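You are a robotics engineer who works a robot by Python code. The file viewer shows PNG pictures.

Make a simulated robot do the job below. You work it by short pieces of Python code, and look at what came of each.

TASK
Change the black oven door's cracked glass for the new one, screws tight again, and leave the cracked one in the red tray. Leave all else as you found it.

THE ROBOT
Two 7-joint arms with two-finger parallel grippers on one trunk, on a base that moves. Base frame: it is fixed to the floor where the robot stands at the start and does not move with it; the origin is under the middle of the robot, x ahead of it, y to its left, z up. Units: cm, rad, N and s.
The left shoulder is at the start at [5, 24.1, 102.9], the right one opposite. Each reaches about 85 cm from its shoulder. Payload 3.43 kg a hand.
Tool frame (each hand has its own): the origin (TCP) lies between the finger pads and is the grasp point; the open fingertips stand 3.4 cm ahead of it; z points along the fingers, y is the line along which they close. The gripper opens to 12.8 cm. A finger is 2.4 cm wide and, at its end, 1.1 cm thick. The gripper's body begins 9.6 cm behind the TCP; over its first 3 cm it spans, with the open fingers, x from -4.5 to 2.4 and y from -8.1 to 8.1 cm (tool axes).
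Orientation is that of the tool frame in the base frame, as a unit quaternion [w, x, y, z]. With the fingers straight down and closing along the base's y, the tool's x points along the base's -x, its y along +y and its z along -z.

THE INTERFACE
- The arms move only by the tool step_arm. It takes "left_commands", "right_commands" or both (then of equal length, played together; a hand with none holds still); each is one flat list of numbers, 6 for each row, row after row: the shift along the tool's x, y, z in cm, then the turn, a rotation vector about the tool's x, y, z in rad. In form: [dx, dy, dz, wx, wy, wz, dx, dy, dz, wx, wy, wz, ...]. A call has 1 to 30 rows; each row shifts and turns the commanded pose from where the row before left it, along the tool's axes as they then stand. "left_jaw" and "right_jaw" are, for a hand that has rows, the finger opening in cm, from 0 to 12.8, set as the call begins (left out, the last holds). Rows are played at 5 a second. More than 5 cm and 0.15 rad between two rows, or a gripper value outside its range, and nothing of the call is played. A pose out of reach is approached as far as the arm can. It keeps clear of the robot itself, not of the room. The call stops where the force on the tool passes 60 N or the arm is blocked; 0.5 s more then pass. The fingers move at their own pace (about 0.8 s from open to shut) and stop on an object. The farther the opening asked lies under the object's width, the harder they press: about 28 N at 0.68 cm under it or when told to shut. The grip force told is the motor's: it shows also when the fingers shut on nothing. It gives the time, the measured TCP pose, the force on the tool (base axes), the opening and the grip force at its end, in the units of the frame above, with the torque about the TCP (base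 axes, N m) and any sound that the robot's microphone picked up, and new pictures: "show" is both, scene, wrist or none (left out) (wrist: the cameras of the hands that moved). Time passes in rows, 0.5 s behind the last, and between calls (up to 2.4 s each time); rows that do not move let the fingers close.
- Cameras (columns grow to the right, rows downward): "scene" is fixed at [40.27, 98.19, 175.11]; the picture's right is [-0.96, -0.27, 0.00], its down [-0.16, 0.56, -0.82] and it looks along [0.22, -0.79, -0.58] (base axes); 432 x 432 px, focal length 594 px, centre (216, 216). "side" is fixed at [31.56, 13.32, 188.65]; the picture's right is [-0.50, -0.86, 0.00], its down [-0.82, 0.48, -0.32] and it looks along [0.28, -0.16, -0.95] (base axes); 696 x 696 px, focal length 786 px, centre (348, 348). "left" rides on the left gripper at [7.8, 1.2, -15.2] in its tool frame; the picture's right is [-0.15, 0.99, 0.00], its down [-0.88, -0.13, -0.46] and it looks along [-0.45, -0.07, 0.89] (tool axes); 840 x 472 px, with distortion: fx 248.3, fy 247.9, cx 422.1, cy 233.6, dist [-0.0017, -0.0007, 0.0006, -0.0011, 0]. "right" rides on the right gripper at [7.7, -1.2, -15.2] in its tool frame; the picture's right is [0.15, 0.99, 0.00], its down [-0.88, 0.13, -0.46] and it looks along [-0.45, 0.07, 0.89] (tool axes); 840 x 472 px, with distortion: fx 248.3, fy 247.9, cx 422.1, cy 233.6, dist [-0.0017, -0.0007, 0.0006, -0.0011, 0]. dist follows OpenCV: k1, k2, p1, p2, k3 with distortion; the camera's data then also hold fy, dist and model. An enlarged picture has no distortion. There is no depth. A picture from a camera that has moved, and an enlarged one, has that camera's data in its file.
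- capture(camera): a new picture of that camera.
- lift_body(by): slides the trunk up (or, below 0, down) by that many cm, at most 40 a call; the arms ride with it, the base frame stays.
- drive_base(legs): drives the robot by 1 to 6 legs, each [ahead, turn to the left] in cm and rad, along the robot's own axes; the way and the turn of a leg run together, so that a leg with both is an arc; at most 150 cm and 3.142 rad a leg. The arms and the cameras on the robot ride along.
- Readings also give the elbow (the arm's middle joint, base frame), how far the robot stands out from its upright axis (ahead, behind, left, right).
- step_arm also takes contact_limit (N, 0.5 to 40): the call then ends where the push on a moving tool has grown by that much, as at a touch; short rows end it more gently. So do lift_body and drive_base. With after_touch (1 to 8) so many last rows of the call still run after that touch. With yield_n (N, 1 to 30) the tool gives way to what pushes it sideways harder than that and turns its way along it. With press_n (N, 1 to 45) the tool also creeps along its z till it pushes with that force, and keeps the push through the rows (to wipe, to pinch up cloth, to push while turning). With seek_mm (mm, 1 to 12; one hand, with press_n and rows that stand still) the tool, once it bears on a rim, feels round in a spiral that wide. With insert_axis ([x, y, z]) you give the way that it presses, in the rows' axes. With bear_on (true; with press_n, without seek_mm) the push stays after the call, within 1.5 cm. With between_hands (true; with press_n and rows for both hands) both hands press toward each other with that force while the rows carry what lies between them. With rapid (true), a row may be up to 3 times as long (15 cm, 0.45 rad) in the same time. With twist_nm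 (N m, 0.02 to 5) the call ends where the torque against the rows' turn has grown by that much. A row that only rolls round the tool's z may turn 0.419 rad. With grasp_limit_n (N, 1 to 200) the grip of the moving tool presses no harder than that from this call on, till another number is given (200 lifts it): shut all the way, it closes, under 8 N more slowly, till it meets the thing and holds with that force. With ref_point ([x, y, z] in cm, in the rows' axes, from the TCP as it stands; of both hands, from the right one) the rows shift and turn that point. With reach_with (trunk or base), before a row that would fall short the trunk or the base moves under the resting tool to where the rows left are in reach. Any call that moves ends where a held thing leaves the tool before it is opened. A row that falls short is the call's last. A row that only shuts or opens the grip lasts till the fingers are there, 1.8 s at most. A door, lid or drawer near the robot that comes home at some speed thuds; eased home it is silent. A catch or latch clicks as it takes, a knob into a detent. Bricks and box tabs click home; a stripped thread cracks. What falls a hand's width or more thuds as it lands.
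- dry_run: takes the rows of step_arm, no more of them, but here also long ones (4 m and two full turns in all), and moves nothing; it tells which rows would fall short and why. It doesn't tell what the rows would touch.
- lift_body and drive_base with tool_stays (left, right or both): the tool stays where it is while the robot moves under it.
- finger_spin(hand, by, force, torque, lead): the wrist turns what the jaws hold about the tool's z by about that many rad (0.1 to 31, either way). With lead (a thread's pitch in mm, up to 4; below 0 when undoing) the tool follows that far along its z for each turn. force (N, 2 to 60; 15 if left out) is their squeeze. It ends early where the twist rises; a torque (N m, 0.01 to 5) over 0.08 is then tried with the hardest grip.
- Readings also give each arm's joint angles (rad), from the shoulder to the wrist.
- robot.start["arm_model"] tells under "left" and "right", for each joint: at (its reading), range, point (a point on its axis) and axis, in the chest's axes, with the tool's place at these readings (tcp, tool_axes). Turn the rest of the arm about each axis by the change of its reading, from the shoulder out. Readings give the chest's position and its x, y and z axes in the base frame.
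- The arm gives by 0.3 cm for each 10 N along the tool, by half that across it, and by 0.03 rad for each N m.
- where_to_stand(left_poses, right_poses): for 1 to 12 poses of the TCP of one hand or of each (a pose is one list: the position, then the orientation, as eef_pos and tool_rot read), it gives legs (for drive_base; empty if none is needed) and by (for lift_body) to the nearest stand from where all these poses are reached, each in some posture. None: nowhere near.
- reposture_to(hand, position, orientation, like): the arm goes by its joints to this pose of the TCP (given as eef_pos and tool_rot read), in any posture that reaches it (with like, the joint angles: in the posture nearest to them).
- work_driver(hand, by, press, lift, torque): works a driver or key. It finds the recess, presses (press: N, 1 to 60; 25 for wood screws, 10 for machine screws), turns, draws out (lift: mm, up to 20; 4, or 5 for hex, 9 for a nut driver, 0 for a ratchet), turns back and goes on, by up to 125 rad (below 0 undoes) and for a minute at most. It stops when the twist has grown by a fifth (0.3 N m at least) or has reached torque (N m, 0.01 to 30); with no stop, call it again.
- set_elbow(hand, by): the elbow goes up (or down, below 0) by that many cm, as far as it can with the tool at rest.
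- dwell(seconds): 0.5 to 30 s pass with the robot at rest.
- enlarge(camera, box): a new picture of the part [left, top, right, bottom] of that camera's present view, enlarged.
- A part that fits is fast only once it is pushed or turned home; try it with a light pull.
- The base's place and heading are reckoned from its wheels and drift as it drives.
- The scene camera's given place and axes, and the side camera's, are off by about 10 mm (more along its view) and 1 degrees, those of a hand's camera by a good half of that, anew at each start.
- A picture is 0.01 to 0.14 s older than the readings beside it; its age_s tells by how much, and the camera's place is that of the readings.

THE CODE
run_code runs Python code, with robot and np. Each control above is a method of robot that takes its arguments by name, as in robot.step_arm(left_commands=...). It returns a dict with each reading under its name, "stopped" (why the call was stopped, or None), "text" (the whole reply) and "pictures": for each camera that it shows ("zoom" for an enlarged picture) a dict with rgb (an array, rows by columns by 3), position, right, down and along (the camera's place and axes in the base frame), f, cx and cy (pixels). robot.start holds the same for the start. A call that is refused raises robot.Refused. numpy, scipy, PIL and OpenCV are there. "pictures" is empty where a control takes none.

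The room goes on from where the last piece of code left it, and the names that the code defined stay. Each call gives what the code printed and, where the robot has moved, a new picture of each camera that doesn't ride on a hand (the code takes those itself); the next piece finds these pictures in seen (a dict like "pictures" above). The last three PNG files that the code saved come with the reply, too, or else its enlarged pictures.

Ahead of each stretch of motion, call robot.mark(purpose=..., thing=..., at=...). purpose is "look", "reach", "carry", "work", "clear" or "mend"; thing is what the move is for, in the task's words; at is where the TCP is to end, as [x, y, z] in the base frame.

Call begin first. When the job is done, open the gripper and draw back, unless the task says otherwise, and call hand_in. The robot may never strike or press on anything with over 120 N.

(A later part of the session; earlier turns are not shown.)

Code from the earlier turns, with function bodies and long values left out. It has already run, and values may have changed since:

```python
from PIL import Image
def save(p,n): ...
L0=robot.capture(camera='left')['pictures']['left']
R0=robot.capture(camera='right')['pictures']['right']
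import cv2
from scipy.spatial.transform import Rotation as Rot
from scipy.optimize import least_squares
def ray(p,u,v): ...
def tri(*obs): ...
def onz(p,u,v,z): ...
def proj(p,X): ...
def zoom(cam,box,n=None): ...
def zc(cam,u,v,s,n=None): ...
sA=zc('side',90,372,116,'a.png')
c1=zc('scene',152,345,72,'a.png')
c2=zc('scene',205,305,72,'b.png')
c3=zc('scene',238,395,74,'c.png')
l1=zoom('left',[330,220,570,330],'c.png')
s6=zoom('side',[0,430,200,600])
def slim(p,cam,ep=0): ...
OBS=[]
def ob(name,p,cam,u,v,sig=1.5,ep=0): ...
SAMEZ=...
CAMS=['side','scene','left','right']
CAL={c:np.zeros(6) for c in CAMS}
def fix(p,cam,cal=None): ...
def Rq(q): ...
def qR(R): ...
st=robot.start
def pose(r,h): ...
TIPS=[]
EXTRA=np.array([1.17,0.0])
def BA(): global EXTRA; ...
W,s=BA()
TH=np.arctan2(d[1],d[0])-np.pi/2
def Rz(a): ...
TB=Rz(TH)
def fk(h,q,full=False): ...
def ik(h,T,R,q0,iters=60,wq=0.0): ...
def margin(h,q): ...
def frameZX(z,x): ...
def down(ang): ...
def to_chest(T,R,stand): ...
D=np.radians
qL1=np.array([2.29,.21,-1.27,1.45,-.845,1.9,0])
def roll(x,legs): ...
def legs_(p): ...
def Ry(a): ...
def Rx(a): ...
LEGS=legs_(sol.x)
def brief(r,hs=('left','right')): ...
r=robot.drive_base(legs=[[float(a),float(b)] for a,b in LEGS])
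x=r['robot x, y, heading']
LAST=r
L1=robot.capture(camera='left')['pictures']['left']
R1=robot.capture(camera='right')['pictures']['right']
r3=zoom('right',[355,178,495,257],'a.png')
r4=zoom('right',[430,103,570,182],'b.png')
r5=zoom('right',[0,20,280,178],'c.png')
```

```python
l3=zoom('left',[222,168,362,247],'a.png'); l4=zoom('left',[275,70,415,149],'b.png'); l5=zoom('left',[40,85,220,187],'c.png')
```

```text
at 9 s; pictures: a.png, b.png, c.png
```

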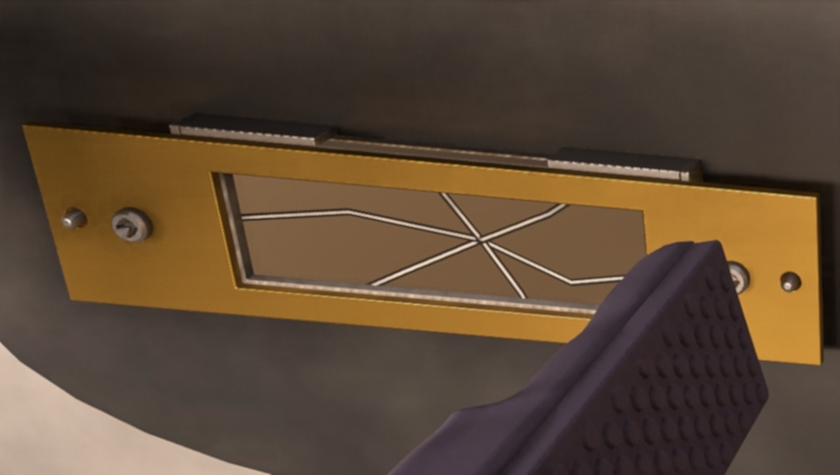

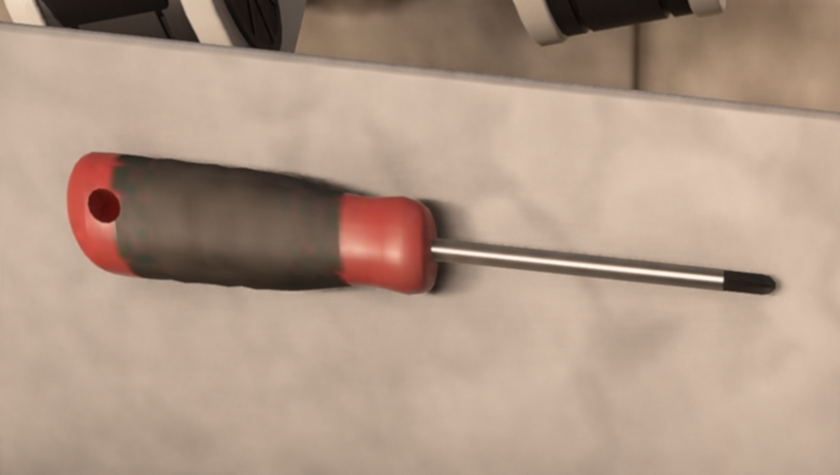

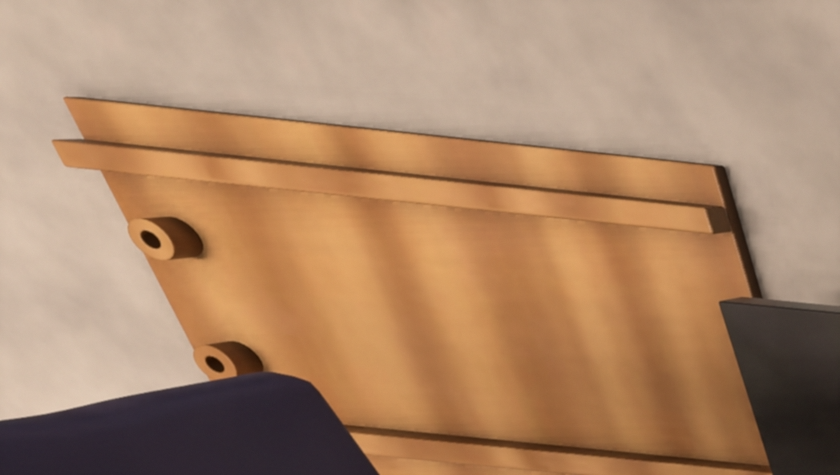

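```python
for n,l in {
'scrA':[(r3,'right',687,350)],
'scrB':[(r3,'right',166,156),(l3,'left',126,227)],
'fA_far':[(r3,'right',718,437),(l3,'left',821,365)],
'fA_near':[(r3,'right',796,300),(l3,'left',817,197)],
'fB_far':[(r3,'right',63,201),(l3,'left',71,300)],
'fB_near':[(r3,'right',113,40),(l3,'left',23,126)],
'pinA':[(r3,'right',736,367),(l3,'left',790,286)],
'pinB':[(r3,'right',111,136),(l3,'left',67,221)],
'sdHole':[(r4,'right',203,154),(l4,'left',104,206)],
'sdTip':[(r4,'right',686,381),(l4,'left',776,285)],
'sdBlack':[(r4,'right',651,367),(l4,'left',724,280)],
'sockN':[(r5,'right',659,193),(l5,'left',150,239)],
'sockF':[(r5,'right',657,279),(l5,'left',215,363)],
'b1NR':[(r5,'right',639,88),(l5,'left',64,98)],
'b1NL':[(l5,'left',714,166)],
'doorNR':[(l5,'left',720,302)],
'b2FL':[(r5,'right',357,281)],
'gFL':[(r5,'right',291,236)],'gNL':[(r5,'right',268,132)],
'crack':[(r3,'right',464,249),(l3,'left',480,240)],
}.items():
    for p,c,u,v in l: ob(n,p,c,u,v,1.5,ep=1)
ob('sdBlack',s6,'side',85,411);ob('sdBlack',l1,'left',720,237);ob('crack',sA,'side',616,298);ob('crack',c1,'scene',352,100);ob('crack',c2,'scene',35,340)
ODO=np.zeros(3);SHOT={}
def key(p): return (p['cam'],)+tuple(np.round(p['position'],2))
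def fix2(p,cam,ep=1,cal=None,odo=None,shot=None):
    q=fix(p,cam,cal);odo=ODO if odo is None else odo
    if shot is not None:
        M=cv2.Rodrigues(shot[:3])[0];piv=q['position']+17*q['along']
        for k in('right','down','along'): q[k]=M@q[k]
        q['position']=piv+M@(q['position']-piv)+shot[3:]
    if ep==0 or cam in('side','scene'):
        M=Rz(odo[2]);c=np.array([28,26,0])
        for k in('right','down','along'): q[k]=M@q[k]
        q['position']=c+M@(q['position']-c)+[odo[0],odo[1],0]
    return q
def BA(verbose=True):
    global EXTRA,ODO,W
    names=sorted({o[0] for o in OBS});keys=sorted({key(o[1]) for o in OBS if o[1]['cam'] in('left','right')})
    X0=np.array([W[n] if n in W else tri(*[(fix2(o[1],o[1]['cam'],o[1]['ep']),o[2],o[3]) for o in OBS if o[0]==n])[0] for n in names])
    nk=len(keys);G={}
    for i,o in enumerate(OBS): G.setdefault(key(o[1]),[]).append(i)
    idx=np.array([names.index(o[0]) for o in OBS]);F=np.array([o[1]['f'] for o in OBS]);C=np.array([[o[1]['cx'],o[1]['cy']] for o in OBS]);UV=np.array([[o[2],o[3]] for o in OBS]);SG=np.array([o[4] for o in OBS])
    def res(x):
        cal={c:x[6*i:6*i+6] for i,c in enumerate(CAMS)};ex=x[24:26];odo=x[26:29];sh=dict(zip(keys,x[29:29+6*nk].reshape(-1,6)));XX=x[29+6*nk:].reshape(-1,3);X=dict(zip(names,XX))
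        rr=np.zeros((len(OBS),2))
        for k,ii in G.items():
            p=OBS[ii[0]][1];q=fix2(p,p['cam'],p['ep'],cal,odo,sh.get(k));d=(XX[idx[ii]]-q['position'])@np.array([q['right'],q['down'],q['along']]).T
            rr[ii]=(C[ii]+F[ii,None]*d[:,:2]/d[:,2:]-UV[ii])/SG[ii,None]
        r=list(rr.ravel())
        for p,t,R,sg,hw,u,v in TIPS: r+=list((proj(fix(p,p['cam'],cal),t+R@np.array([sg[0]*ex[0],sg[1]*(hw+ex[1]),3.4]))-[u,v])/3)
        r+=[(ex[0]-1.17)/.1,ex[1]/.2]+list(odo/[1,1,.02])
        for k in keys: r+=list(sh[k]/[.002,.002,.002,.07,.07,.07])
        for c in CAMS:
            k=1 if c in('side','scene') else .55
            r+=list(cal[c][:3]/(.012*k))+list(cal[c][3:]/(np.array([.7,.7,1.2])*k))
        for g in SAMEZ:
            for n in g[1:]: r.append((X[n][2]-X[g[0]][2])/.03)
        return np.array(r)
    s=least_squares(res,np.r_[np.concatenate([CAL[c] for c in CAMS]),EXTRA,ODO,np.concatenate([SHOT.get(k,np.zeros(6)) for k in keys]),X0.ravel()],loss='soft_l1',x_scale='jac',max_nfev=60)
    for i,c in enumerate(CAMS): CAL[c]=s.x[6*i:6*i+6]
    EXTRA=s.x[24:26];ODO=s.x[26:29];SHOT.update(zip(keys,s.x[29:29+6*nk].reshape(-1,6)))
    W.update(zip(names,s.x[29+6*nk:].reshape(-1,3)))
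    if verbose:
        for c in CAMS: print(c,np.degrees(CAL[c][:3]),CAL[c][3:])
        print('odo',ODO,'extra',EXTRA)
        for i,o in enumerate(OBS):
            r=s.fun[2*i:2*i+2]*o[4]
            if np.abs(r).max()>2.5: print('  res',o[0],o[1]['cam'],o[1]['ep'],r)
    return s
# the tips are tied to the camera's nominal mount, not to a noisy pose reading
def mount(h):
    sg=1 if h=='left' else -1
    return np.array([7.72,1.19*sg,-15.24]),MR[h]
MR={}
for h,ps in(('left',[(L0,st),(L1,LAST)]),('right',[(R0,st),(R1,LAST)])):
    MR[h]=Rot.from_matrix([pose(r_,h)[1].T@np.array([p['right'],p['down'],p['along']]).T for p,r_ in ps]).mean().as_matrix();print(MR[h])
MP={'left':np.array([7.76,1.17,-15.23]),'right':np.array([7.72,-1.18,-15.24])}
def intool(p,h):
    q=dict(p);q['position']=MP[h].copy();q['right'],q['down'],q['along']=MR[h].T;q['cam']=h;return q
TIPS=[(intool(p,p['cam']),np.zeros(3),np.eye(3),sg,hw,u,v) for p,t,R,sg,hw,u,v in TIPS]
s=BA()
d=W['scrA']-W['scrB'];print(np.linalg.norm(d),np.degrees(np.arctan2(d[1],d[0])-np.pi/2))
for n,X in W.items(): print(n,TB.T@X)
```

```text
[[-0.148 -0.88  -0.451]
 [ 0.989 -0.132 -0.068]
 [ 0.    -0.456  0.89 ]]
[[ 0.146 -0.88  -0.452]
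 [ 0.989  0.131  0.065]
 [ 0.002 -0.457  0.89 ]]
side [ 0.073 -0.309 -0.625] [-0.058 -0.576  1.911]
scene [ 0.8   -0.666  0.075] [ 0.378 -1.512 -0.89 ]
left [-0.158 -0.489  0.064] [-0.093  0.302  0.212]
right [-0.169 -0.774  0.332] [-0.291 -0.418  0.598]
odo [-0.336  0.81  -0.016] extra [1.139 0.168]
  res gNL scene 0 [-0.332  2.93 ]
  res gFR left 0 [ 3.192 -0.046]
  res gNL right 1 [-3.286  0.622]
18.453888370396175 -20.424388303382603
b1NL [45.876 22.943 88.514]
b1NR [45.339 -2.084 88.518]
b2FL [ 62.803 -19.459  88.508]
doorNR [50.145 25.898 93.696]
fA_far [62.479 54.604 95.598]
fA_near [56.724 54.7   95.598]
fB_far [62.058 30.78  95.597]
fB_near [56.304 30.881 95.594]
gFL [ 60.678 -21.165  90.019]
gFR [ 61.842 -36.456  90.023]
gNL [ 55.217 -21.526  90.009]
gNR [ 56.354 -36.643  90.02 ]
pinA [59.593 53.799 95.983]
pinB [59.198 31.691 95.986]
scrA [59.559 51.958 96.013]
scrB [59.223 33.507 96.018]
sdHole [41.755 43.02  91.17 ]
sdTip [42.456 62.096 88.557]
sockF [55.352 -0.352 89.607]
sockN [50.338 -0.236 89.612]
trayFL [93.033 42.379 91.079]
trayFR [92.985 20.875 91.077]
trayNL [79.654 42.375 91.078]
trayNR [79.751 20.933 91.077]
crack [59.33  43.76  94.762]
sdBlack [42.413 60.555 88.825]
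at 9 s; pictures: none, as the robot has not moved
```

```python
TH=np.arctan2(d[1],d[0])-np.pi/2;TB=Rz(TH)
def B(X): return TB.T@np.array(X,float)
def Wd(X): return TB@np.array(X,float)
def C(p,cam,ep=1):
    q=slim(p,cam,ep);return fix2(q,cam,ep,shot=SHOT.get(key(q)))
for n,X in W.items(): print(n,B(X))
pts=[(C(s6,'side',0),[(44,417),(85,411),(326,368)]),(C(l4,'left'),[(776,285),(724,280),(433,250),(120,214)]),(C(r4,'right'),[(686,381),(651,367),(439,271)]),(C(c3,'scene',0),[(142,334),(69,431)]),(C(l1,'left',0),[(744,240),(571,213)])]
def lres(x):
    p0=Wd([x[0],50,x[1]]);dd=Wd([x[2],1,x[3]]);r=[]
    for p,l in pts:
        for u,v in l:
            o,e=ray(p,u,v);n=np.cross(e,dd);r.append((o-p0)@n/np.linalg.norm(n))
    return r
s=least_squares(lres,[42,89,0,0]);print(s.x,s.fun,np.degrees(s.x[2:]))
SDp=Wd([s.x[0],50,s.x[1]]);SDd=Wd([s.x[2],1,s.x[3]]);SDd/=np.linalg.norm(SDd)
def online(p,u,v,p0=None,dd=None):
    p0=SDp if p0 is None else p0;dd=SDd if dd is None else dd
    o,e=ray(p,u,v);n=np.cross(e,dd);n/=np.linalg.norm(n)
    k=np.linalg.lstsq(np.array([dd,-e]).T,o-p0,rcond=None)[0];return k[0],(o-p0)@n
q=C(r4,'right')
for nm,uv in dict(tip=(686,381),front=(445,274),butt=(147,141),a1=(210,103),a2=(170,209),b1=(330,163),b2=(283,259),n1=(392,206),n2=(358,275),f1=(430,218),f2=(397,297),sh1=(560,314),sh2=(554,330)).items(): print(nm,np.array(online(q,*uv)))
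img=r4['rgb'].astype(float)
```

```text
b1NL [45.45  23.775 88.514]
b1NR [45.37  -1.257 88.518]
b2FL [ 63.148 -18.311  88.508]
doorNR [49.664 26.808 93.696]
fA_far [61.474 55.734 95.598]
fA_near [55.717 55.724 95.598]
fB_far [61.486 31.906 95.597]
fB_near [55.731 31.902 95.594]
gFL [ 61.053 -20.055  90.019]
gFR [ 62.497 -35.323  90.023]
gNL [ 55.6   -20.516  90.009]
gNR [ 57.012 -35.609  90.02 ]
pinA [58.602 54.876 95.983]
pinB [58.61  32.765 95.986]
scrA [58.602 53.035 96.013]
scrB [58.602 34.581 96.018]
sdHole [40.964 43.774 91.17 ]
sdTip [41.317 62.86  88.557]
sockF [55.349  0.657 89.607]
sockN [50.334  0.681 89.612]
trayFL [92.245 44.068 91.079]
trayFR [92.589 22.567 91.077]
trayNL [78.868 43.82  91.078]
trayNR [79.356 22.383 91.077]
crack [58.523 44.834 94.762]
sdBlack [41.302 61.318 88.825]
[41.28  89.053  0.004 -0.038] [ 0.044  0.     0.003 -0.022 -0.005  0.029 -0.035 -0.043  0.008  0.001  0.105 -0.015 -0.005 -0.07 ] [ 0.214 -2.151]
tip [12.849 -0.043]
front [3.222 0.009]
butt [-7.751  0.051]
a1 [-6.388 -1.686]
a2 [-6.194  1.602]
b1 [-2.014 -1.565]
b2 [-2.049  1.601]
n1 [ 0.502 -1.182]
n2 [0.521 1.119]
f1 [ 1.846 -1.327]
f2 [2.085 1.249]
sh1 [ 7.525 -0.325]
sh2 [7.623 0.2  ]
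at 9 s; pictures: none, as the robot has not moved
```

```python
l6=zoom('left',[370,60,510,139],'a.png');r6=zoom('right',[500,120,640,199],'b.png')
def overlay(p,cam,pts,n,ep=1,scale=1):
    im=np.ascontiguousarray(p['rgb']).copy();q=C(p,cam,ep)
    for X in pts:
        u,v=proj(q,X);cv2.drawMarker(im,(int(round(u)),int(round(v))),(0,255,0),cv2.MARKER_CROSS,7,1)
    Image.fromarray(im).save(n)
overlay(s6,'side',[SDp+SDd*k for k in np.arange(-7.75,13,2.06)],'c.png',0)
```

```text
at 9 s; pictures: a.png, b.png, c.png
```

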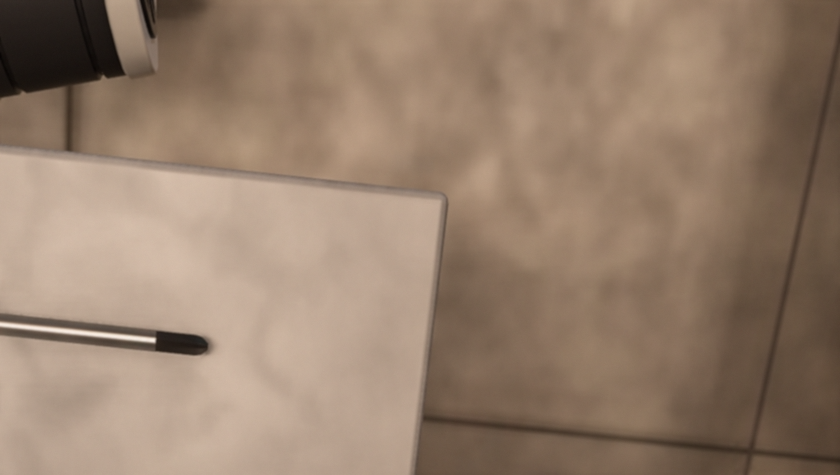

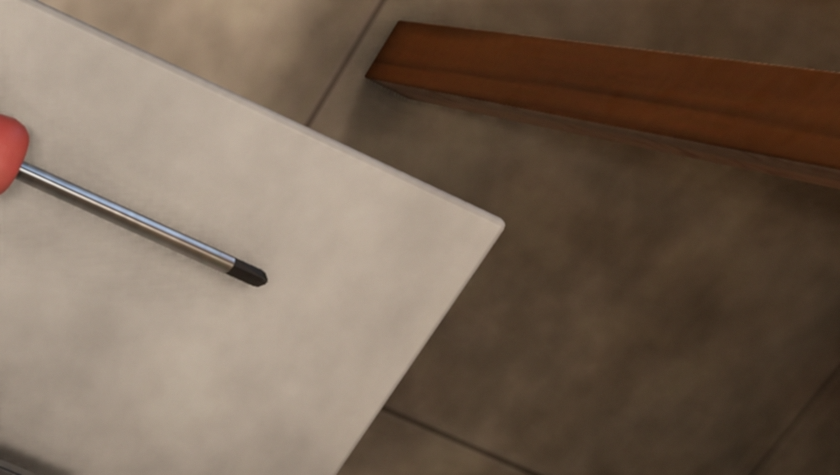

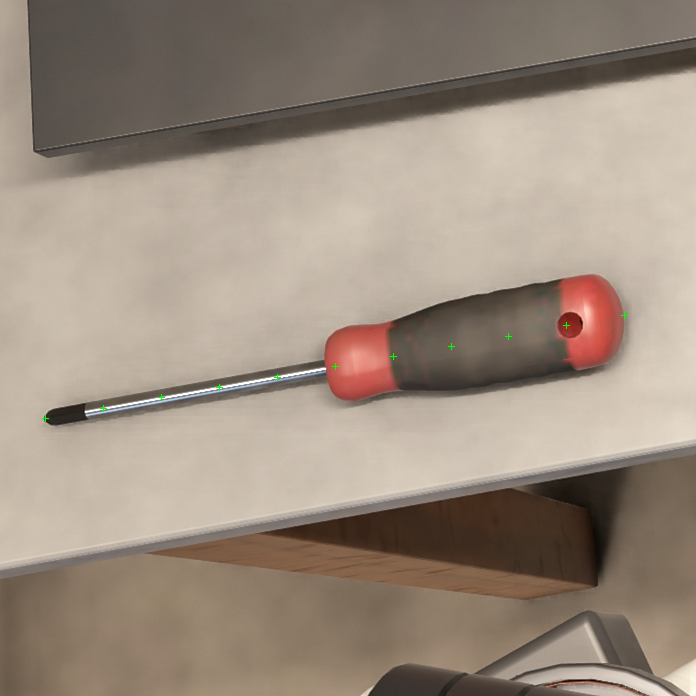

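```python
print('corner',B(tri((C(l6,'left'),445,197),(C(r6,'right'),503,224))[0]))
from scipy.spatial.transform import Slerp
from scipy.ndimage import gaussian_filter1d
def rvec(R): return Rot.from_matrix(R).as_rotvec()
def bpose(r,h):
    t,R=pose(r,h);return B(t),TB.T@R
CUR={h:bpose(LAST,h) for h in('left','right')}   # commanded pose, bench axes
def path(start,wps,v=3.6,w=0.13,blend=2.0,n=None,ramp=2.0):
    """poses per row through waypoints [(T,R[,slow])], corners rounded, eased at both ends"""
    Ps=[np.array(start[0],float)];Qs=[start[1]];cur=start
    for wp in wps:
        T=np.array(wp[0],float);R=wp[1] if wp[1] is not None else cur[1];k=wp[2] if len(wp)>2 else 1
        rv=rvec(R@cur[1].T);m=max(2,int(np.ceil(20*k*max(np.linalg.norm(T-cur[0])/v,np.linalg.norm(rv)/w))))
        for i in range(1,m+1): Ps.append(cur[0]+(T-cur[0])*i/m);Qs.append(Rot.from_rotvec(rv*i/m).as_matrix()@cur[1])
        cur=(T,R)
    Ps=np.array(Ps);Q=Rot.from_matrix(np.array(Qs)).as_quat()
    for i in range(1,len(Q)):
        if Q[i]@Q[i-1]<0: Q[i]*=-1
    X=np.c_[Ps,Q];k=max(1,int(20*blend));X=np.vstack([np.repeat(X[:1],k,0),X,np.repeat(X[-1:],k,0)])
    ker=np.ones(k+1)/(k+1);X=np.array([np.convolve(X[:,j],ker,'valid') for j in range(7)]).T
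    N=n or int(np.ceil((len(X)-1)/20));s=np.linspace(0,len(X)-1,N+1)
    Y=np.array([np.interp(s,np.arange(len(X)),X[:,j]) for j in range(7)]).T
    return [(y[:3],Rot.from_quat(y[3:]).as_matrix()) for y in Y]
def rows(ps):
    out=[]
    for (a,Ra),(b,Rb) in zip(ps[:-1],ps[1:]): out+=list(Ra.T@(b-a))+list(rvec(Ra.T@Rb))
    return [round(float(x),5) for x in out]
def dry(h,wps,start=None):
    ps=[start or CUR[h]]+[(np.array(w[0],float),w[1]) for w in wps]
    r=robot.dry_run(**{h+'_commands':rows(ps)});print(r['text']);return r
sd_dir=np.array([0.004,1,-0.054]);sd_dir/=np.linalg.norm(sd_dir)
sd_grip=np.array([41.28,50.65,89.22])       # axis point 8.4 cm from the butt
RG=frameZX(np.cross(np.cross(sd_dir,[0,0,-1]),sd_dir),-sd_dir);print(RG)
TG=sd_grip-2.6*RG[:,2]
def hand_over(Tr,head,pitch):
    s=np.array([np.cos(head)*np.cos(pitch),np.sin(head)*np.cos(pitch),-np.sin(pitch)])
    Rr=frameZX(np.cross(np.cross(s,[0,0,-1]),s),-s);ax=np.array(Tr)+2.6*Rr[:,2]
    Rl=frameZX(s,[np.sin(head),-np.cos(head),0]);return Rr,ax-5.0*s,Rl,s
TR=np.array([60,46,111.]);RR,TL,RL,sv=hand_over(TR,D(-45),D(35));print(TL,RL)
cp=B(LAST['chest position']);ca=np.array(LAST['chest axes']);STAND=(cp[0],cp[1],np.arctan2(ca[0,1],ca[0,0])-TH,cp[2]);print(STAND,ca)
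for n,h,T,R in(('grasp','right',TG,RG),('HO','right',TR,RR),('HO','left',TL,RL),('pre','left',TL-9*sv,RL),('wait','left',[50,70,122],RL),('A','left',[58.6,53,114],down(D(225)))):
    q0=qL1.copy();q0[6]=-1.5;q,e=ik(h,*to_chest(T,R,STAND),q0);p=fk(h,q,True)[2];print(n,h,round(e,2),q.round(2),round(np.linalg.norm(p[5]-p[1]),1),p[3])
dry('right',[(TG+[0,0,10],RG),(TG,RG),(TG+[0,0,10],RG),(TR,RR)])
dry('left',[([50,70,122],RL),(TL-9*sv,RL),(TL,RL),([58.6,53,116],down(D(225))),([58.6,34.6,116],down(D(225)))])
```

```text
corner [36.645 69.656 87.759]
[[-0.004 -1.    -0.   ]
 [-0.999  0.004 -0.054]
 [ 0.054 -0.    -0.999]]
[ 56.049  49.951 111.738] [[-0.707 -0.406  0.579]
 [-0.707  0.406 -0.579]
 [-0.    -0.819 -0.574]]
(np.float64(17.259617920076266), np.float64(33.91523683026527), np.float64(0.24474445427724648), np.float64(114.77)) [[ 0.994 -0.112 -0.   ]
 [ 0.112  0.994  0.   ]
 [ 0.    -0.     1.   ]]
grasp right 0.0 [ 1.67 -0.16 -1.62  1.74 -1.46  1.54 -2.58] 42.5 [ 35.17  -17.253   2.791]
HO right 0.0 [ 1.86  0.37 -1.52  1.31 -0.8   1.51 -1.09] 50.8 [ 33.401 -33.318   8.581]
HO left 0.0 [ 1.76  1.06 -1.36  2.3  -1.52  0.86 -1.24] 28.6 [21.502 50.189  3.527]
pre left 0.0 [ 1.83  1.28 -1.19  2.32 -1.18  1.01 -1.44] 28.1 [14.992 53.328  3.372]
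wait left 0.0 [ 1.82  1.46 -1.11  1.92 -0.87  1.33 -1.94] 38.3 [ 9.738 54.736  2.131]
A left 0.0 [ 2.07  0.38 -1.54  1.44 -1.12  1.83 -1.47] 48.4 [30.849 33.749 14.262]
every row is in reach
left hand would fall short: row 4, 5 (row 4: joint 2 at its end (1 is at the shoulder); short by 1.7 cm and 0.279 rad; the last pose is in reach with the trunk moved by 5.0 cm; with reach_with the robot looks for a place from which the rows are in reach)
at 9 s; pictures: scene, side
```

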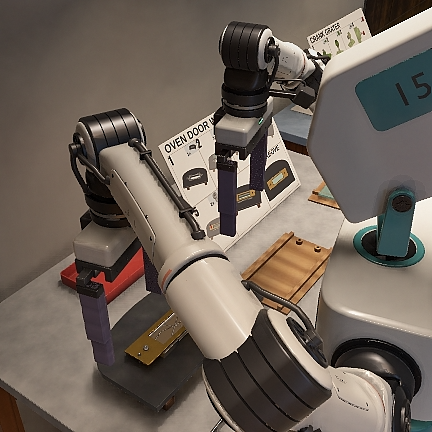

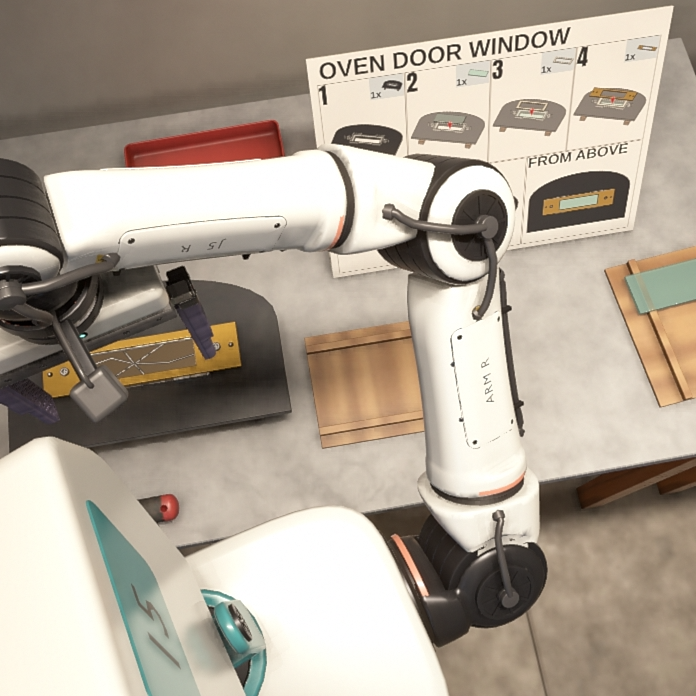

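```python
def from_chest(T,R,stand):
    u0,v0,ph,z=stand;return Rz(ph)@T+[u0,v0,z],Rz(ph)@R
qnow=np.array(LAST['left_joint angles'])
for Tw in ([55,70,120],[58,68,119],[52,72,122]):
  for q0 in ([1.82,1.2,-1.11,1.92,2.27,-1.33,1.2],):
    q,e=ik('left',*to_chest(Tw,RL,STAND),q0);print(Tw,e,q.round(2))
    for s_ in np.linspace(0,1,7):
        T,R,p,ax=fk('left',qnow+(q-qnow)*s_,True);T,R=from_chest(T,R,STAND);print('   ',T,R[:,2],from_chest(p[3],R,STAND)[0])
```

```text
[55, 70, 120] 5.7045227691129426e-05 [ 1.75  1.36 -1.14  1.84  2.2  -1.26  1.15]
    [ 46.371  67.085 123.656] [ 0.002 -0.001 -1.   ] [ 19.609  77.962 138.76 ]
    [ 43.535  75.641 125.444] [ 0.226 -0.07  -0.972] [ 11.05   80.663 135.917]
    [ 41.297  81.606 124.239] [ 0.419 -0.168 -0.892] [  5.496  83.212 130.231]
    [ 41.94   84.003 121.35 ] [ 0.557 -0.289 -0.779] [  3.942  85.625 123.614]
    [ 45.683  82.445 119.062] [ 0.623 -0.416 -0.662] [  6.253  87.721 118.213]
    [ 50.765  77.322 118.757] [ 0.62  -0.524 -0.584] [ 11.205  89.151 115.759]
    [ 55.  70. 120.] [ 0.579 -0.579 -0.574] [ 16.871  89.492 117.047]
[58, 68, 119] 3.324888255636513e-05 [ 1.73  1.27 -1.17  1.82  2.14 -1.2   1.19]
    [ 46.371  67.085 123.656] [ 0.002 -0.001 -1.   ] [ 19.609  77.962 138.76 ]
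    [ 43.828  76.105 125.206] [ 0.237 -0.077 -0.968] [ 11.052  80.979 135.581]
    [ 42.011  82.323 123.578] [ 0.435 -0.178 -0.883] [  5.758  83.749 129.529]
    [ 43.35   84.569 120.287] [ 0.572 -0.3   -0.764] [  4.742  86.257 122.683]
    [ 47.909  82.392 117.859] [ 0.631 -0.427 -0.647] [  7.767  88.285 117.345]
    [ 53.587  76.308 117.666] [ 0.622 -0.532 -0.575] [ 13.419  89.446 115.303]
    [ 58.  68. 119.] [ 0.579 -0.579 -0.574] [ 19.572  89.303 117.279]
[52, 72, 122] 0.00013544894369006135 [ 1.78  1.42 -1.1   1.82  2.25 -1.36  1.14]
    [ 46.371  67.085 123.656] [ 0.002 -0.001 -1.   ] [ 19.609  77.962 138.76 ]
    [ 43.136  75.321 125.899] [ 0.219 -0.065 -0.973] [ 10.947  80.414 136.149]
    [ 40.391  81.121 125.203] [ 0.41  -0.163 -0.897] [  5.166  82.785 130.668]
    [ 40.366  83.686 122.767] [ 0.55  -0.284 -0.785] [  3.26   85.116 124.165]
    [ 43.398  82.687 120.753] [ 0.618 -0.413 -0.669] [  5.136  87.246 118.736]
    [ 47.957  78.42  120.576] [ 0.618 -0.522 -0.588] [  9.642  88.838 116.088]
    [ 52.  72. 122.] [ 0.579 -0.579 -0.574] [ 14.93   89.47  117.042]
at 9 s; pictures: none, as the robot has not moved
```

```python
def upd(r,hs,cmd=None,k=0.35):
    global LAST
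    LAST=r
    for h in hs:
        T,R=bpose(r,h)
        if cmd and not r.get('stopped') and np.linalg.norm(cmd[h][0]-T)<0.5 and np.linalg.norm(rvec(R@cmd[h][1].T))<0.03:
            Tc,Rc=cmd[h];CUR[h]=(Tc+k*(T-Tc),Rot.from_rotvec(k*rvec(R@Rc.T)).as_matrix()@Rc)
        else: CUR[h]=(T,R)
def mark(purpose,thing,T): robot.mark(purpose=purpose,thing=thing,at=[round(float(x),1) for x in Wd(T)])
def go(h,wps,jaw=None,quiet=False,kw=None,**pk):
    ps=path(CUR[h],wps,**pk);assert len(ps)<=31,len(ps)
    a={h+'_commands':rows(ps)}
    if jaw is not None: a[h+'_jaw']=float(jaw)
    a.update(kw or {})
    r=robot.step_arm(**a);upd(r,[h],{h:ps[-1]})
    if not quiet:
        brief(r,[h]);print('   err',bpose(r,h)[0]-ps[-1][0],'rows',len(ps)-1);extra(r)
    return r
STD=('t','left_','right_','trunk','robot x','stands','chest')
def extra(r):
    for l in r['text'].split('\n'):
        if not(l.startswith(('t:','left_','right_','trunk travel','robot x','stands out','chest'))): print('   >>',l)
Tw=np.array([55,70,120.])
mark('reach','screwdriver',Tw)
r=robot.reposture_to(hand='left',position=[float(x) for x in Wd(Tw)],orientation=qR(TB@RL),like=[1.75,1.36,-1.14,1.84,2.2,-1.26,1.15])
upd(r,['left','right']);brief(r);extra(r)
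if not r['stopped']:
    mark('reach','screwdriver',TG)
    r=go('right',[(TG+[0.5,-1,14],RG),(TG-7*RG[:,2],RG)],jaw=6.0)
    R2=robot.capture(camera='right')['pictures']['right'];save(R2,'a.png')
```

```text
t 15.1 stopped: None
  left bench [ 55.086  69.94  120.07 ] z [ 0.582 -0.578 -0.571] x [-0.706 -0.709 -0.002] F [0.0, -0.2, 0.2] M [-0.04, 0.02, 0.0] w 12.82 g 0.1 q [2.585, 1.351, -2.107, 1.843, 2.377, -1.114, 1.021]
  right bench [ 47.197  39.088 125.88 ] z [-0.003  0.001 -1.   ] x [-0.97  -0.244  0.002] F [0.2, -0.4, -0.5] M [0.01, 0.01, 0.02] w 12.81 g 0.1 q [2.292, 0.215, -1.276, 1.461, -0.845, 2.005, -1.618]
t 18.6 stopped: None
  right bench [41.438 51.114 98.87 ] z [ 0.003 -0.058 -0.998] x [-0.011 -0.998  0.058] F [1.1, -0.3, -0.4] M [0.0, -0.01, -0.06] w 6.02 g 0.1 q [1.873, -0.162, -1.56, 1.679, -1.251, 1.555, -2.625]
   err [ 0.156 -0.054  0.064] rows 15
   >> right joints allow a turn about the tool's z of: [3.142, -0.349]
at 19 s; pictures: scene, side, a.png
```

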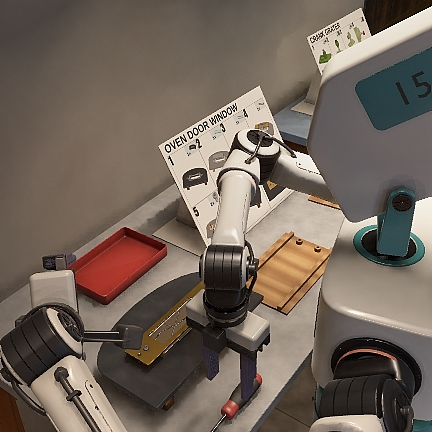

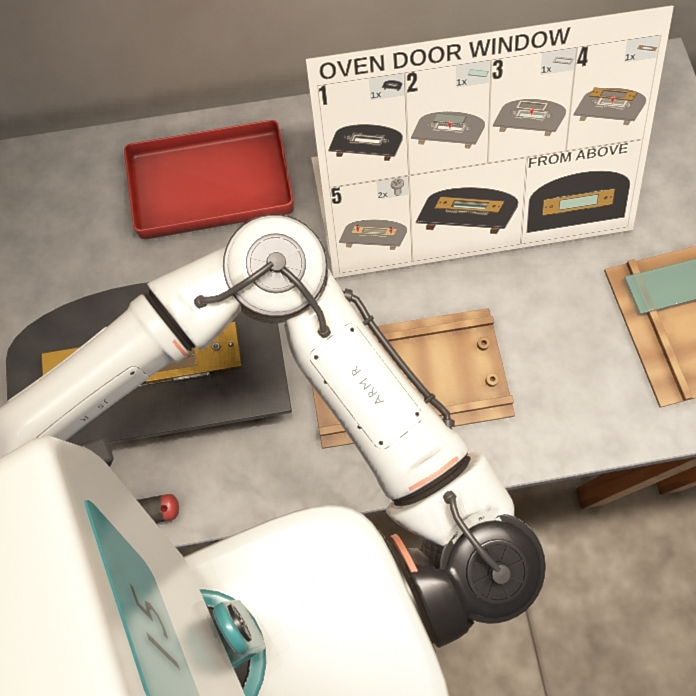

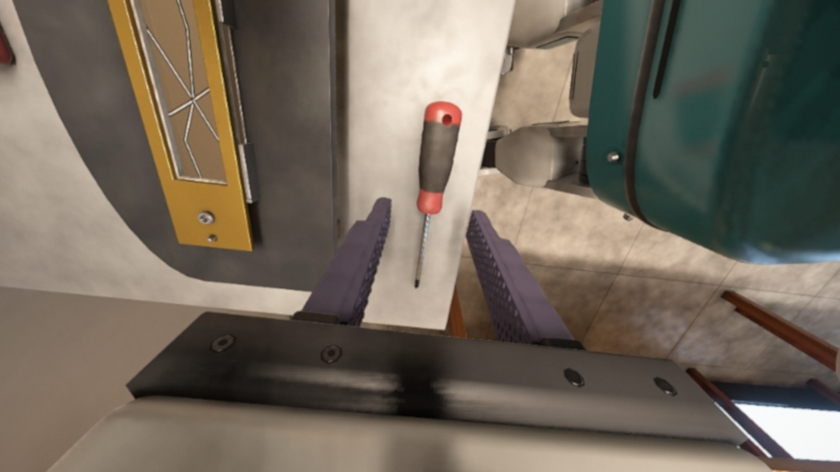

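```python
r7=zoom('right',[250,92,610,295],'a.png');r8=zoom('right',[140,170,290,255],'b.png');r9=zoom('right',[360,185,500,264],'c.png')
q=C(r7,'right')
for n in('sdHole','sdTip'): print(n,proj(q,W[n]))
q=C(r8,'right')
for n in('scrA','pinA','fA_far','fA_near'): print(n,proj(q,W[n]))
qt=fix(intool(r9,'right'),'right')
for sx in(1,-1):
    for sy in(-1,1): print(sx,sy,proj(qt,[sx*EXTRA[0],sy*(3.01+EXTRA[1]),3.4]))
```

```text
sdHole [458.509  69.029]
sdTip [388.441 459.771]
scrA [373.657 279.584]
pinA [403.997 397.572]
fA_far [236.774 416.114]
fA_near [634.364 458.938]
1 -1 [184.076  86.075]
1 1 [675.808 151.217]
-1 -1 [170.887 246.759]
-1 1 [637.544 305.9  ]
at 19 s; pictures: a.png, b.png, c.png
```

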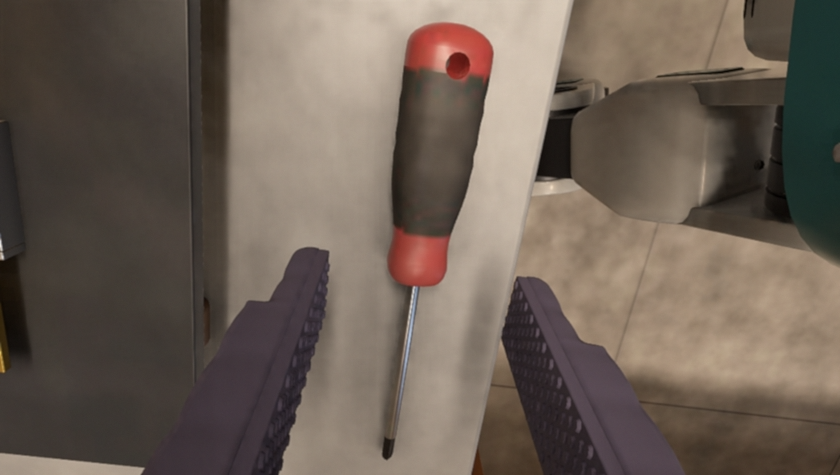

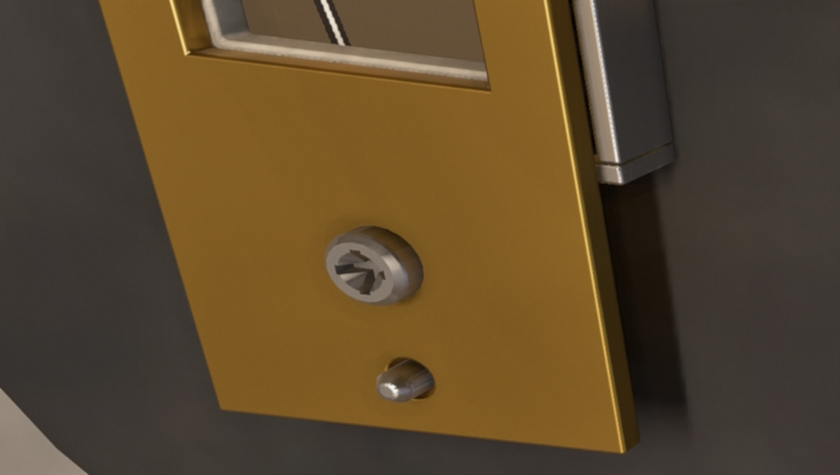

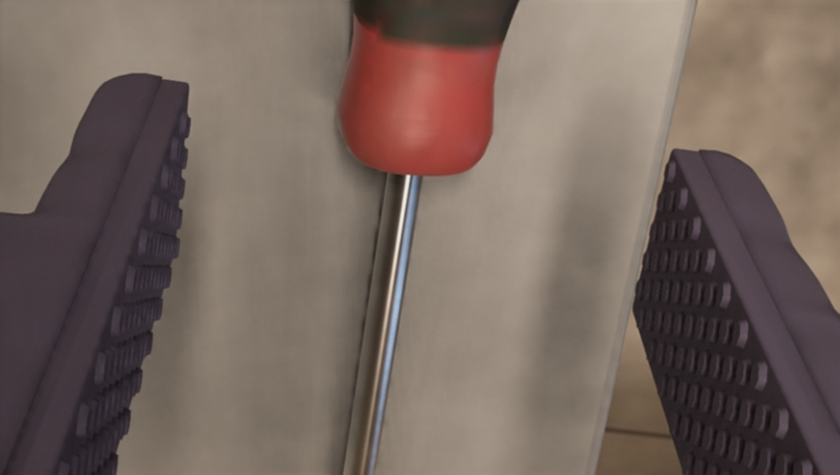

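```python
for n,p,u,v in(('sdHole',r7,457,65),('sdTip',r7,387,459),('scrA',r8,360,272),('pinA',r8,391,391),('fA_far',r8,220,408),('fA_near',r8,624,451)): ob(n,p,'right',u,v,1.5,1)
for sg,(u,v) in(((1,-1),(188,84)),((1,1),(673,150)),((-1,1),(634,305))): TIPS.append((intool(r9,'right'),np.zeros(3),np.eye(3),sg,3.01,u,v))
s=BA()
for n in('scrA','scrB','sdHole','sdTip','fA_near','b1NL','sockN'): print(n,B(W[n]))
print('corner',B(tri((C(l6,'left'),445,197),(C(r6,'right'),503,224))[0]))
print(SHOT[key(slim(r7,'right'))])
# handle in the tool frame, from this picture alone
def toolcam(p,h): return fix(intool(p,h),h)
def viaTool(p,h,T=None,R=None):
    T,R=(CUR[h] if T is None else (T,R));q=toolcam(p,h)
    for k in('right','down','along'): q[k]=R@q[k]
    q['position']=T+R@q['position'];return q      # camera in bench axes, riding on the commanded pose
q=viaTool(r7,'right');print(CUR['right'][0])
print('tip',onz(q,387,459,B(W['sdTip'])[2]),'hole',onz(q,457,65,B(W['sdHole'])[2]),'neck',onz(q,421,238,89.2),'mid',onz(q,436,150,89.4),'butt',onz(q,450,45,89.6))
```

```text
side [ 0.065 -0.352 -0.655] [-0.06  -0.554  2.253]
scene [ 0.774 -0.709  0.055] [ 0.416 -1.388 -0.647]
left [-0.152 -0.452  0.038] [-0.111  0.278  0.454]
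right [-0.151 -0.708  0.285] [-0.312 -0.415  0.877]
odo [-0.292  0.794 -0.016] extra [1.129 0.08 ]
  res gNL scene 0 [-0.347  2.93 ]
  res gFR left 0 [ 3.265 -0.028]
  res gNL right 1 [-3.214  0.585]
scrA [58.656 53.059 95.836]
scrB [58.671 34.626 95.839]
sdHole [41.05  43.794 91.   ]
sdTip [41.387 62.852 88.406]
fA_near [55.776 55.729 95.407]
b1NL [45.544 23.828 88.342]
sockN [50.436  0.779 89.438]
corner [36.718 69.639 87.601]
[ 0.     0.     0.001  0.02   0.03  -0.013]
[41.337 51.149 98.828]
tip [41.114 62.921 88.406] hole [40.885 43.819 91.   ] neck [41.118 50.649 89.2  ] mid [41.059 46.948 89.4  ] butt [41.14  43.159 89.6  ]
at 19 s; pictures: none, as the robot has not moved
```

```python
sd_grip=np.array([41.2,50.65,89.08]);TG=sd_grip-2.6*RG[:,2]
mark('reach','screwdriver',TG)
r=go('right',[(TG,RG)],v=2.0,kw=dict(contact_limit=6))
def grip(h,w,n=1,**kw):
    r=robot.step_arm(**{h+'_commands':[0.]*6*n,h+'_jaw':float(w)},**kw);upd(r,[h],{h:CUR[h]},k=0.15);brief(r,[h]);extra(r);return r
if not r['stopped']:
    r=grip('right',0)
    p=zoom('right',[290,80,570,330],'a.png');rG=p
```

```text
t 21.8 stopped: None
  right bench [41.357 50.785 91.6  ] z [ 0.001 -0.059 -0.998] x [-0.001 -0.998  0.059] F [0.3, 0.0, -0.3] M [-0.01, -0.03, 0.01] w 6.02 g 0.1 q [1.759, -0.173, -1.696, 1.73, -1.381, 1.44, -2.595]
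   err [ 0.157 -0.005 -0.076] rows 6
   >> right joints allow a turn about the tool's z of: [3.491, -0.349]
t 22.8 stopped: None
  right bench [41.316 50.781 91.66 ] z [ 0.001 -0.059 -0.998] x [-0.001 -0.998  0.059] F [0.0, 0.1, -0.7] M [-0.01, -0.04, 0.01] w 2.7 g 27.4 q [1.758, -0.169, -1.696, 1.731, -1.381, 1.438, -2.595]
   >> right joints allow a turn about the tool's z of: [3.491, -0.349]
at 23 s; pictures: scene, side, a.png
```

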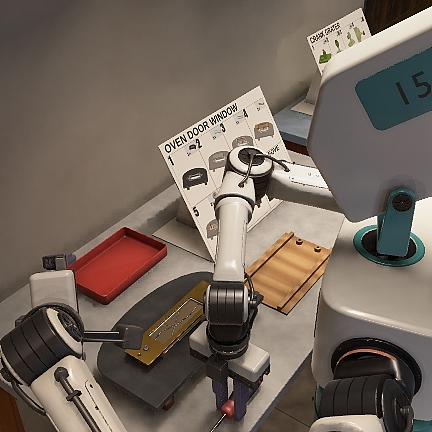

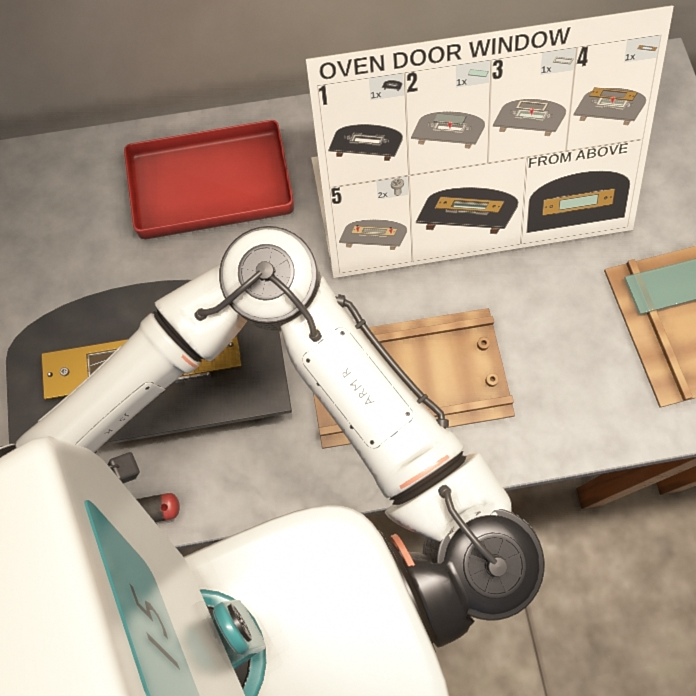

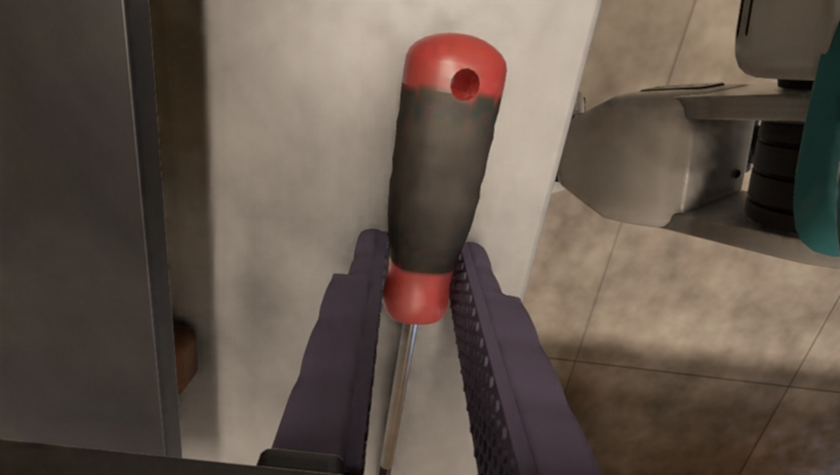

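```python
SD_HOME=CUR['right']
def handpts(T,R,h,w=6,sd=None):
    sg=1 if h=='left' else -1;P=[]
    for z in(3.4,0,-4,-8):
        for y in(-1,1): P.append((0,y*(w/2+1),z,1.6))
    for y in(-6,-2,2,6):
        for z in(-11.5,-14): P.append((-1,y,z,3.8))
    P+=[(0,0,-18,5),(0,0,-23.6,6.5),(8.5,1.2*sg,-16.5,3.3)]
    if sd=='side': P+=[(x,0,2.6,1.7 if x>-3 else .4) for x in np.arange(-12,7.1,1.5)]
    if sd=='axial': P+=[(0,0,z,1.7 if z<7 else .4) for z in np.arange(-2,17.3,1.5)]
    P=np.array(P,float);return T+P[:,:3]@R.T,P[:,3]
def gap(a,b): return (np.linalg.norm(a[0][:,None]-b[0][None],axis=2)-a[1][:,None]-b[1][None]).min()
def go2(pl,pr,jl=None,jr=None,kw=None):
    a={'left_commands':rows(pl),'right_commands':rows(pr)}
    if jl is not None: a['left_jaw']=float(jl)
    if jr is not None: a['right_jaw']=float(jr)
    a.update(kw or {});r=robot.step_arm(**a);upd(r,['left','right'],{'left':pl[-1],'right':pr[-1]});brief(r);extra(r);return r
def pad(ps,n,front): 
    k=n-len(ps);return [ps[0]]*k+ps if front else ps+[ps[-1]]*k
pr=path(CUR['right'],[(CUR['right'][0]+[0.5,0,9],None),(TR,RR)],w=0.135)
pl=pad(path(CUR['left'],[(TL-11*sv,RL)],v=2.5),len(pr),True)
g=[gap(handpts(*a,'left',8),handpts(*b,'right',3,'side')) for a,b in zip(pl,pr)];print(len(pr),np.round(g,1))
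if min(g)>1.5:
    mark('carry','screwdriver',TR)
    r=go2(pl,pr,jl=6.5)
    save(robot.capture(camera='left')['pictures']['left'],'a.png');save(robot.capture(camera='right')['pictures']['right'],'b.png')
```

```text
24 [14.5 14.5 14.3 13.2 12.8 12.2 11.  10.   9.3  9.   9.1  9.2  8.3  7.8  7.9  8.4  8.8  8.4  8.1  8.5  8.   5.9  5.   5. ]
t 24.5 stopped: stopped in row 7 (right hand): the held thing left the tool; the commanded pose is now the measured one
  left bench [ 55.     70.058 120.07 ] z [ 0.58  -0.581 -0.571] x [-0.707 -0.707  0.001] F [-0.3, -0.4, 0.5] M [0.05, -0.03, 0.0] w 6.52 g 0.0 q [2.587, 1.347, -2.101, 1.84, 2.379, -1.119, 1.025]
  right bench [ 42.911  50.51  101.1  ] z [-0.051 -0.064 -0.997] x [-0.139 -0.988  0.07 ] F [0.0, 0.2, -0.4] M [-0.01, 0.02, 0.02] w 0.0 g 19.9 q [1.892, -0.106, -1.524, 1.639, -1.178, 1.597, -2.574]
   >> left joints allow a turn about the tool's z of: [4.014, -2.094]
   >> right joints allow a turn about the tool's z of: [4.189, -0.524]
   >> heard: thud
   >> stopped in row 7 (right hand): the held thing left the tool; the commanded pose is now the measured one
at 26 s; pictures: scene, side, a.png, b.png
```

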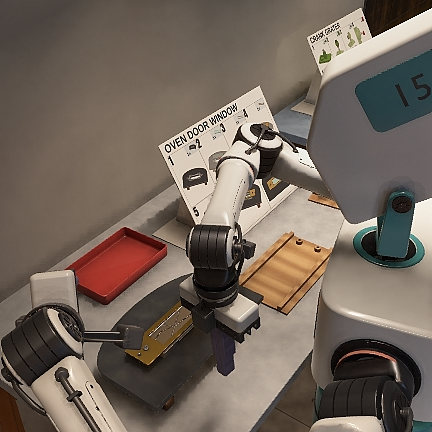

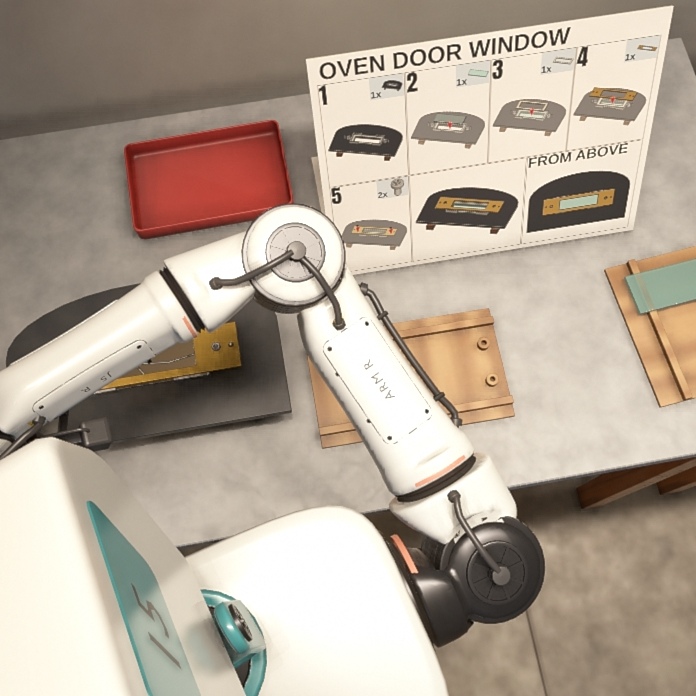

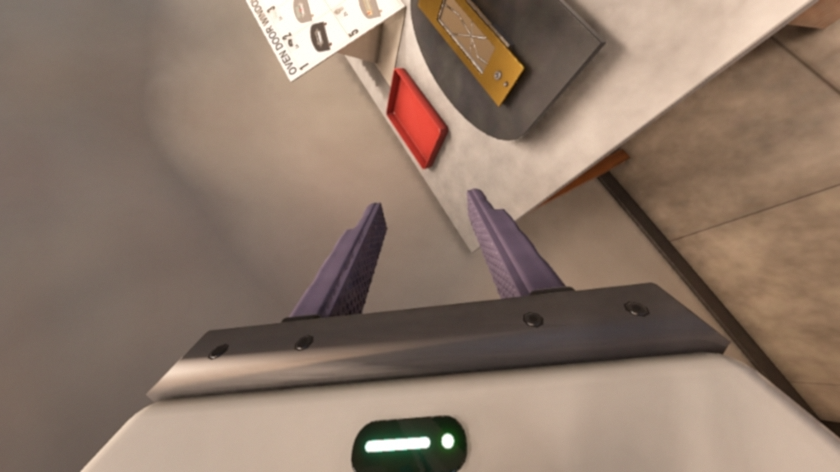

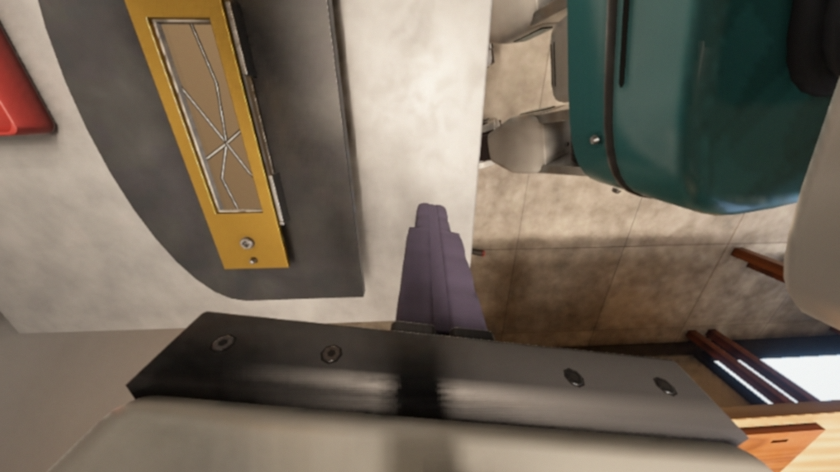

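```python
f1=zoom('right',[410,212,550,291],'a.png');q=C(f1,'right')
print(B(onz(C(robot.capture(camera='right')['pictures']['right'],'right'),478,252,1.5)))
print(CUR)
```

```text
[  9.86  104.927   1.5  ]
{'left': (array([ 55.   ,  70.058, 120.07 ]), array([[-0.707, -0.404,  0.58 ],
       [-0.707,  0.403, -0.581],
       [ 0.001, -0.821, -0.571]])), 'right': (array([ 42.911,  50.51 , 101.1  ]), array([[-0.139, -0.989, -0.051],
       [-0.988,  0.142, -0.064],
       [ 0.07 ,  0.042, -0.997]]))}
at 26 s; pictures: a.png
```

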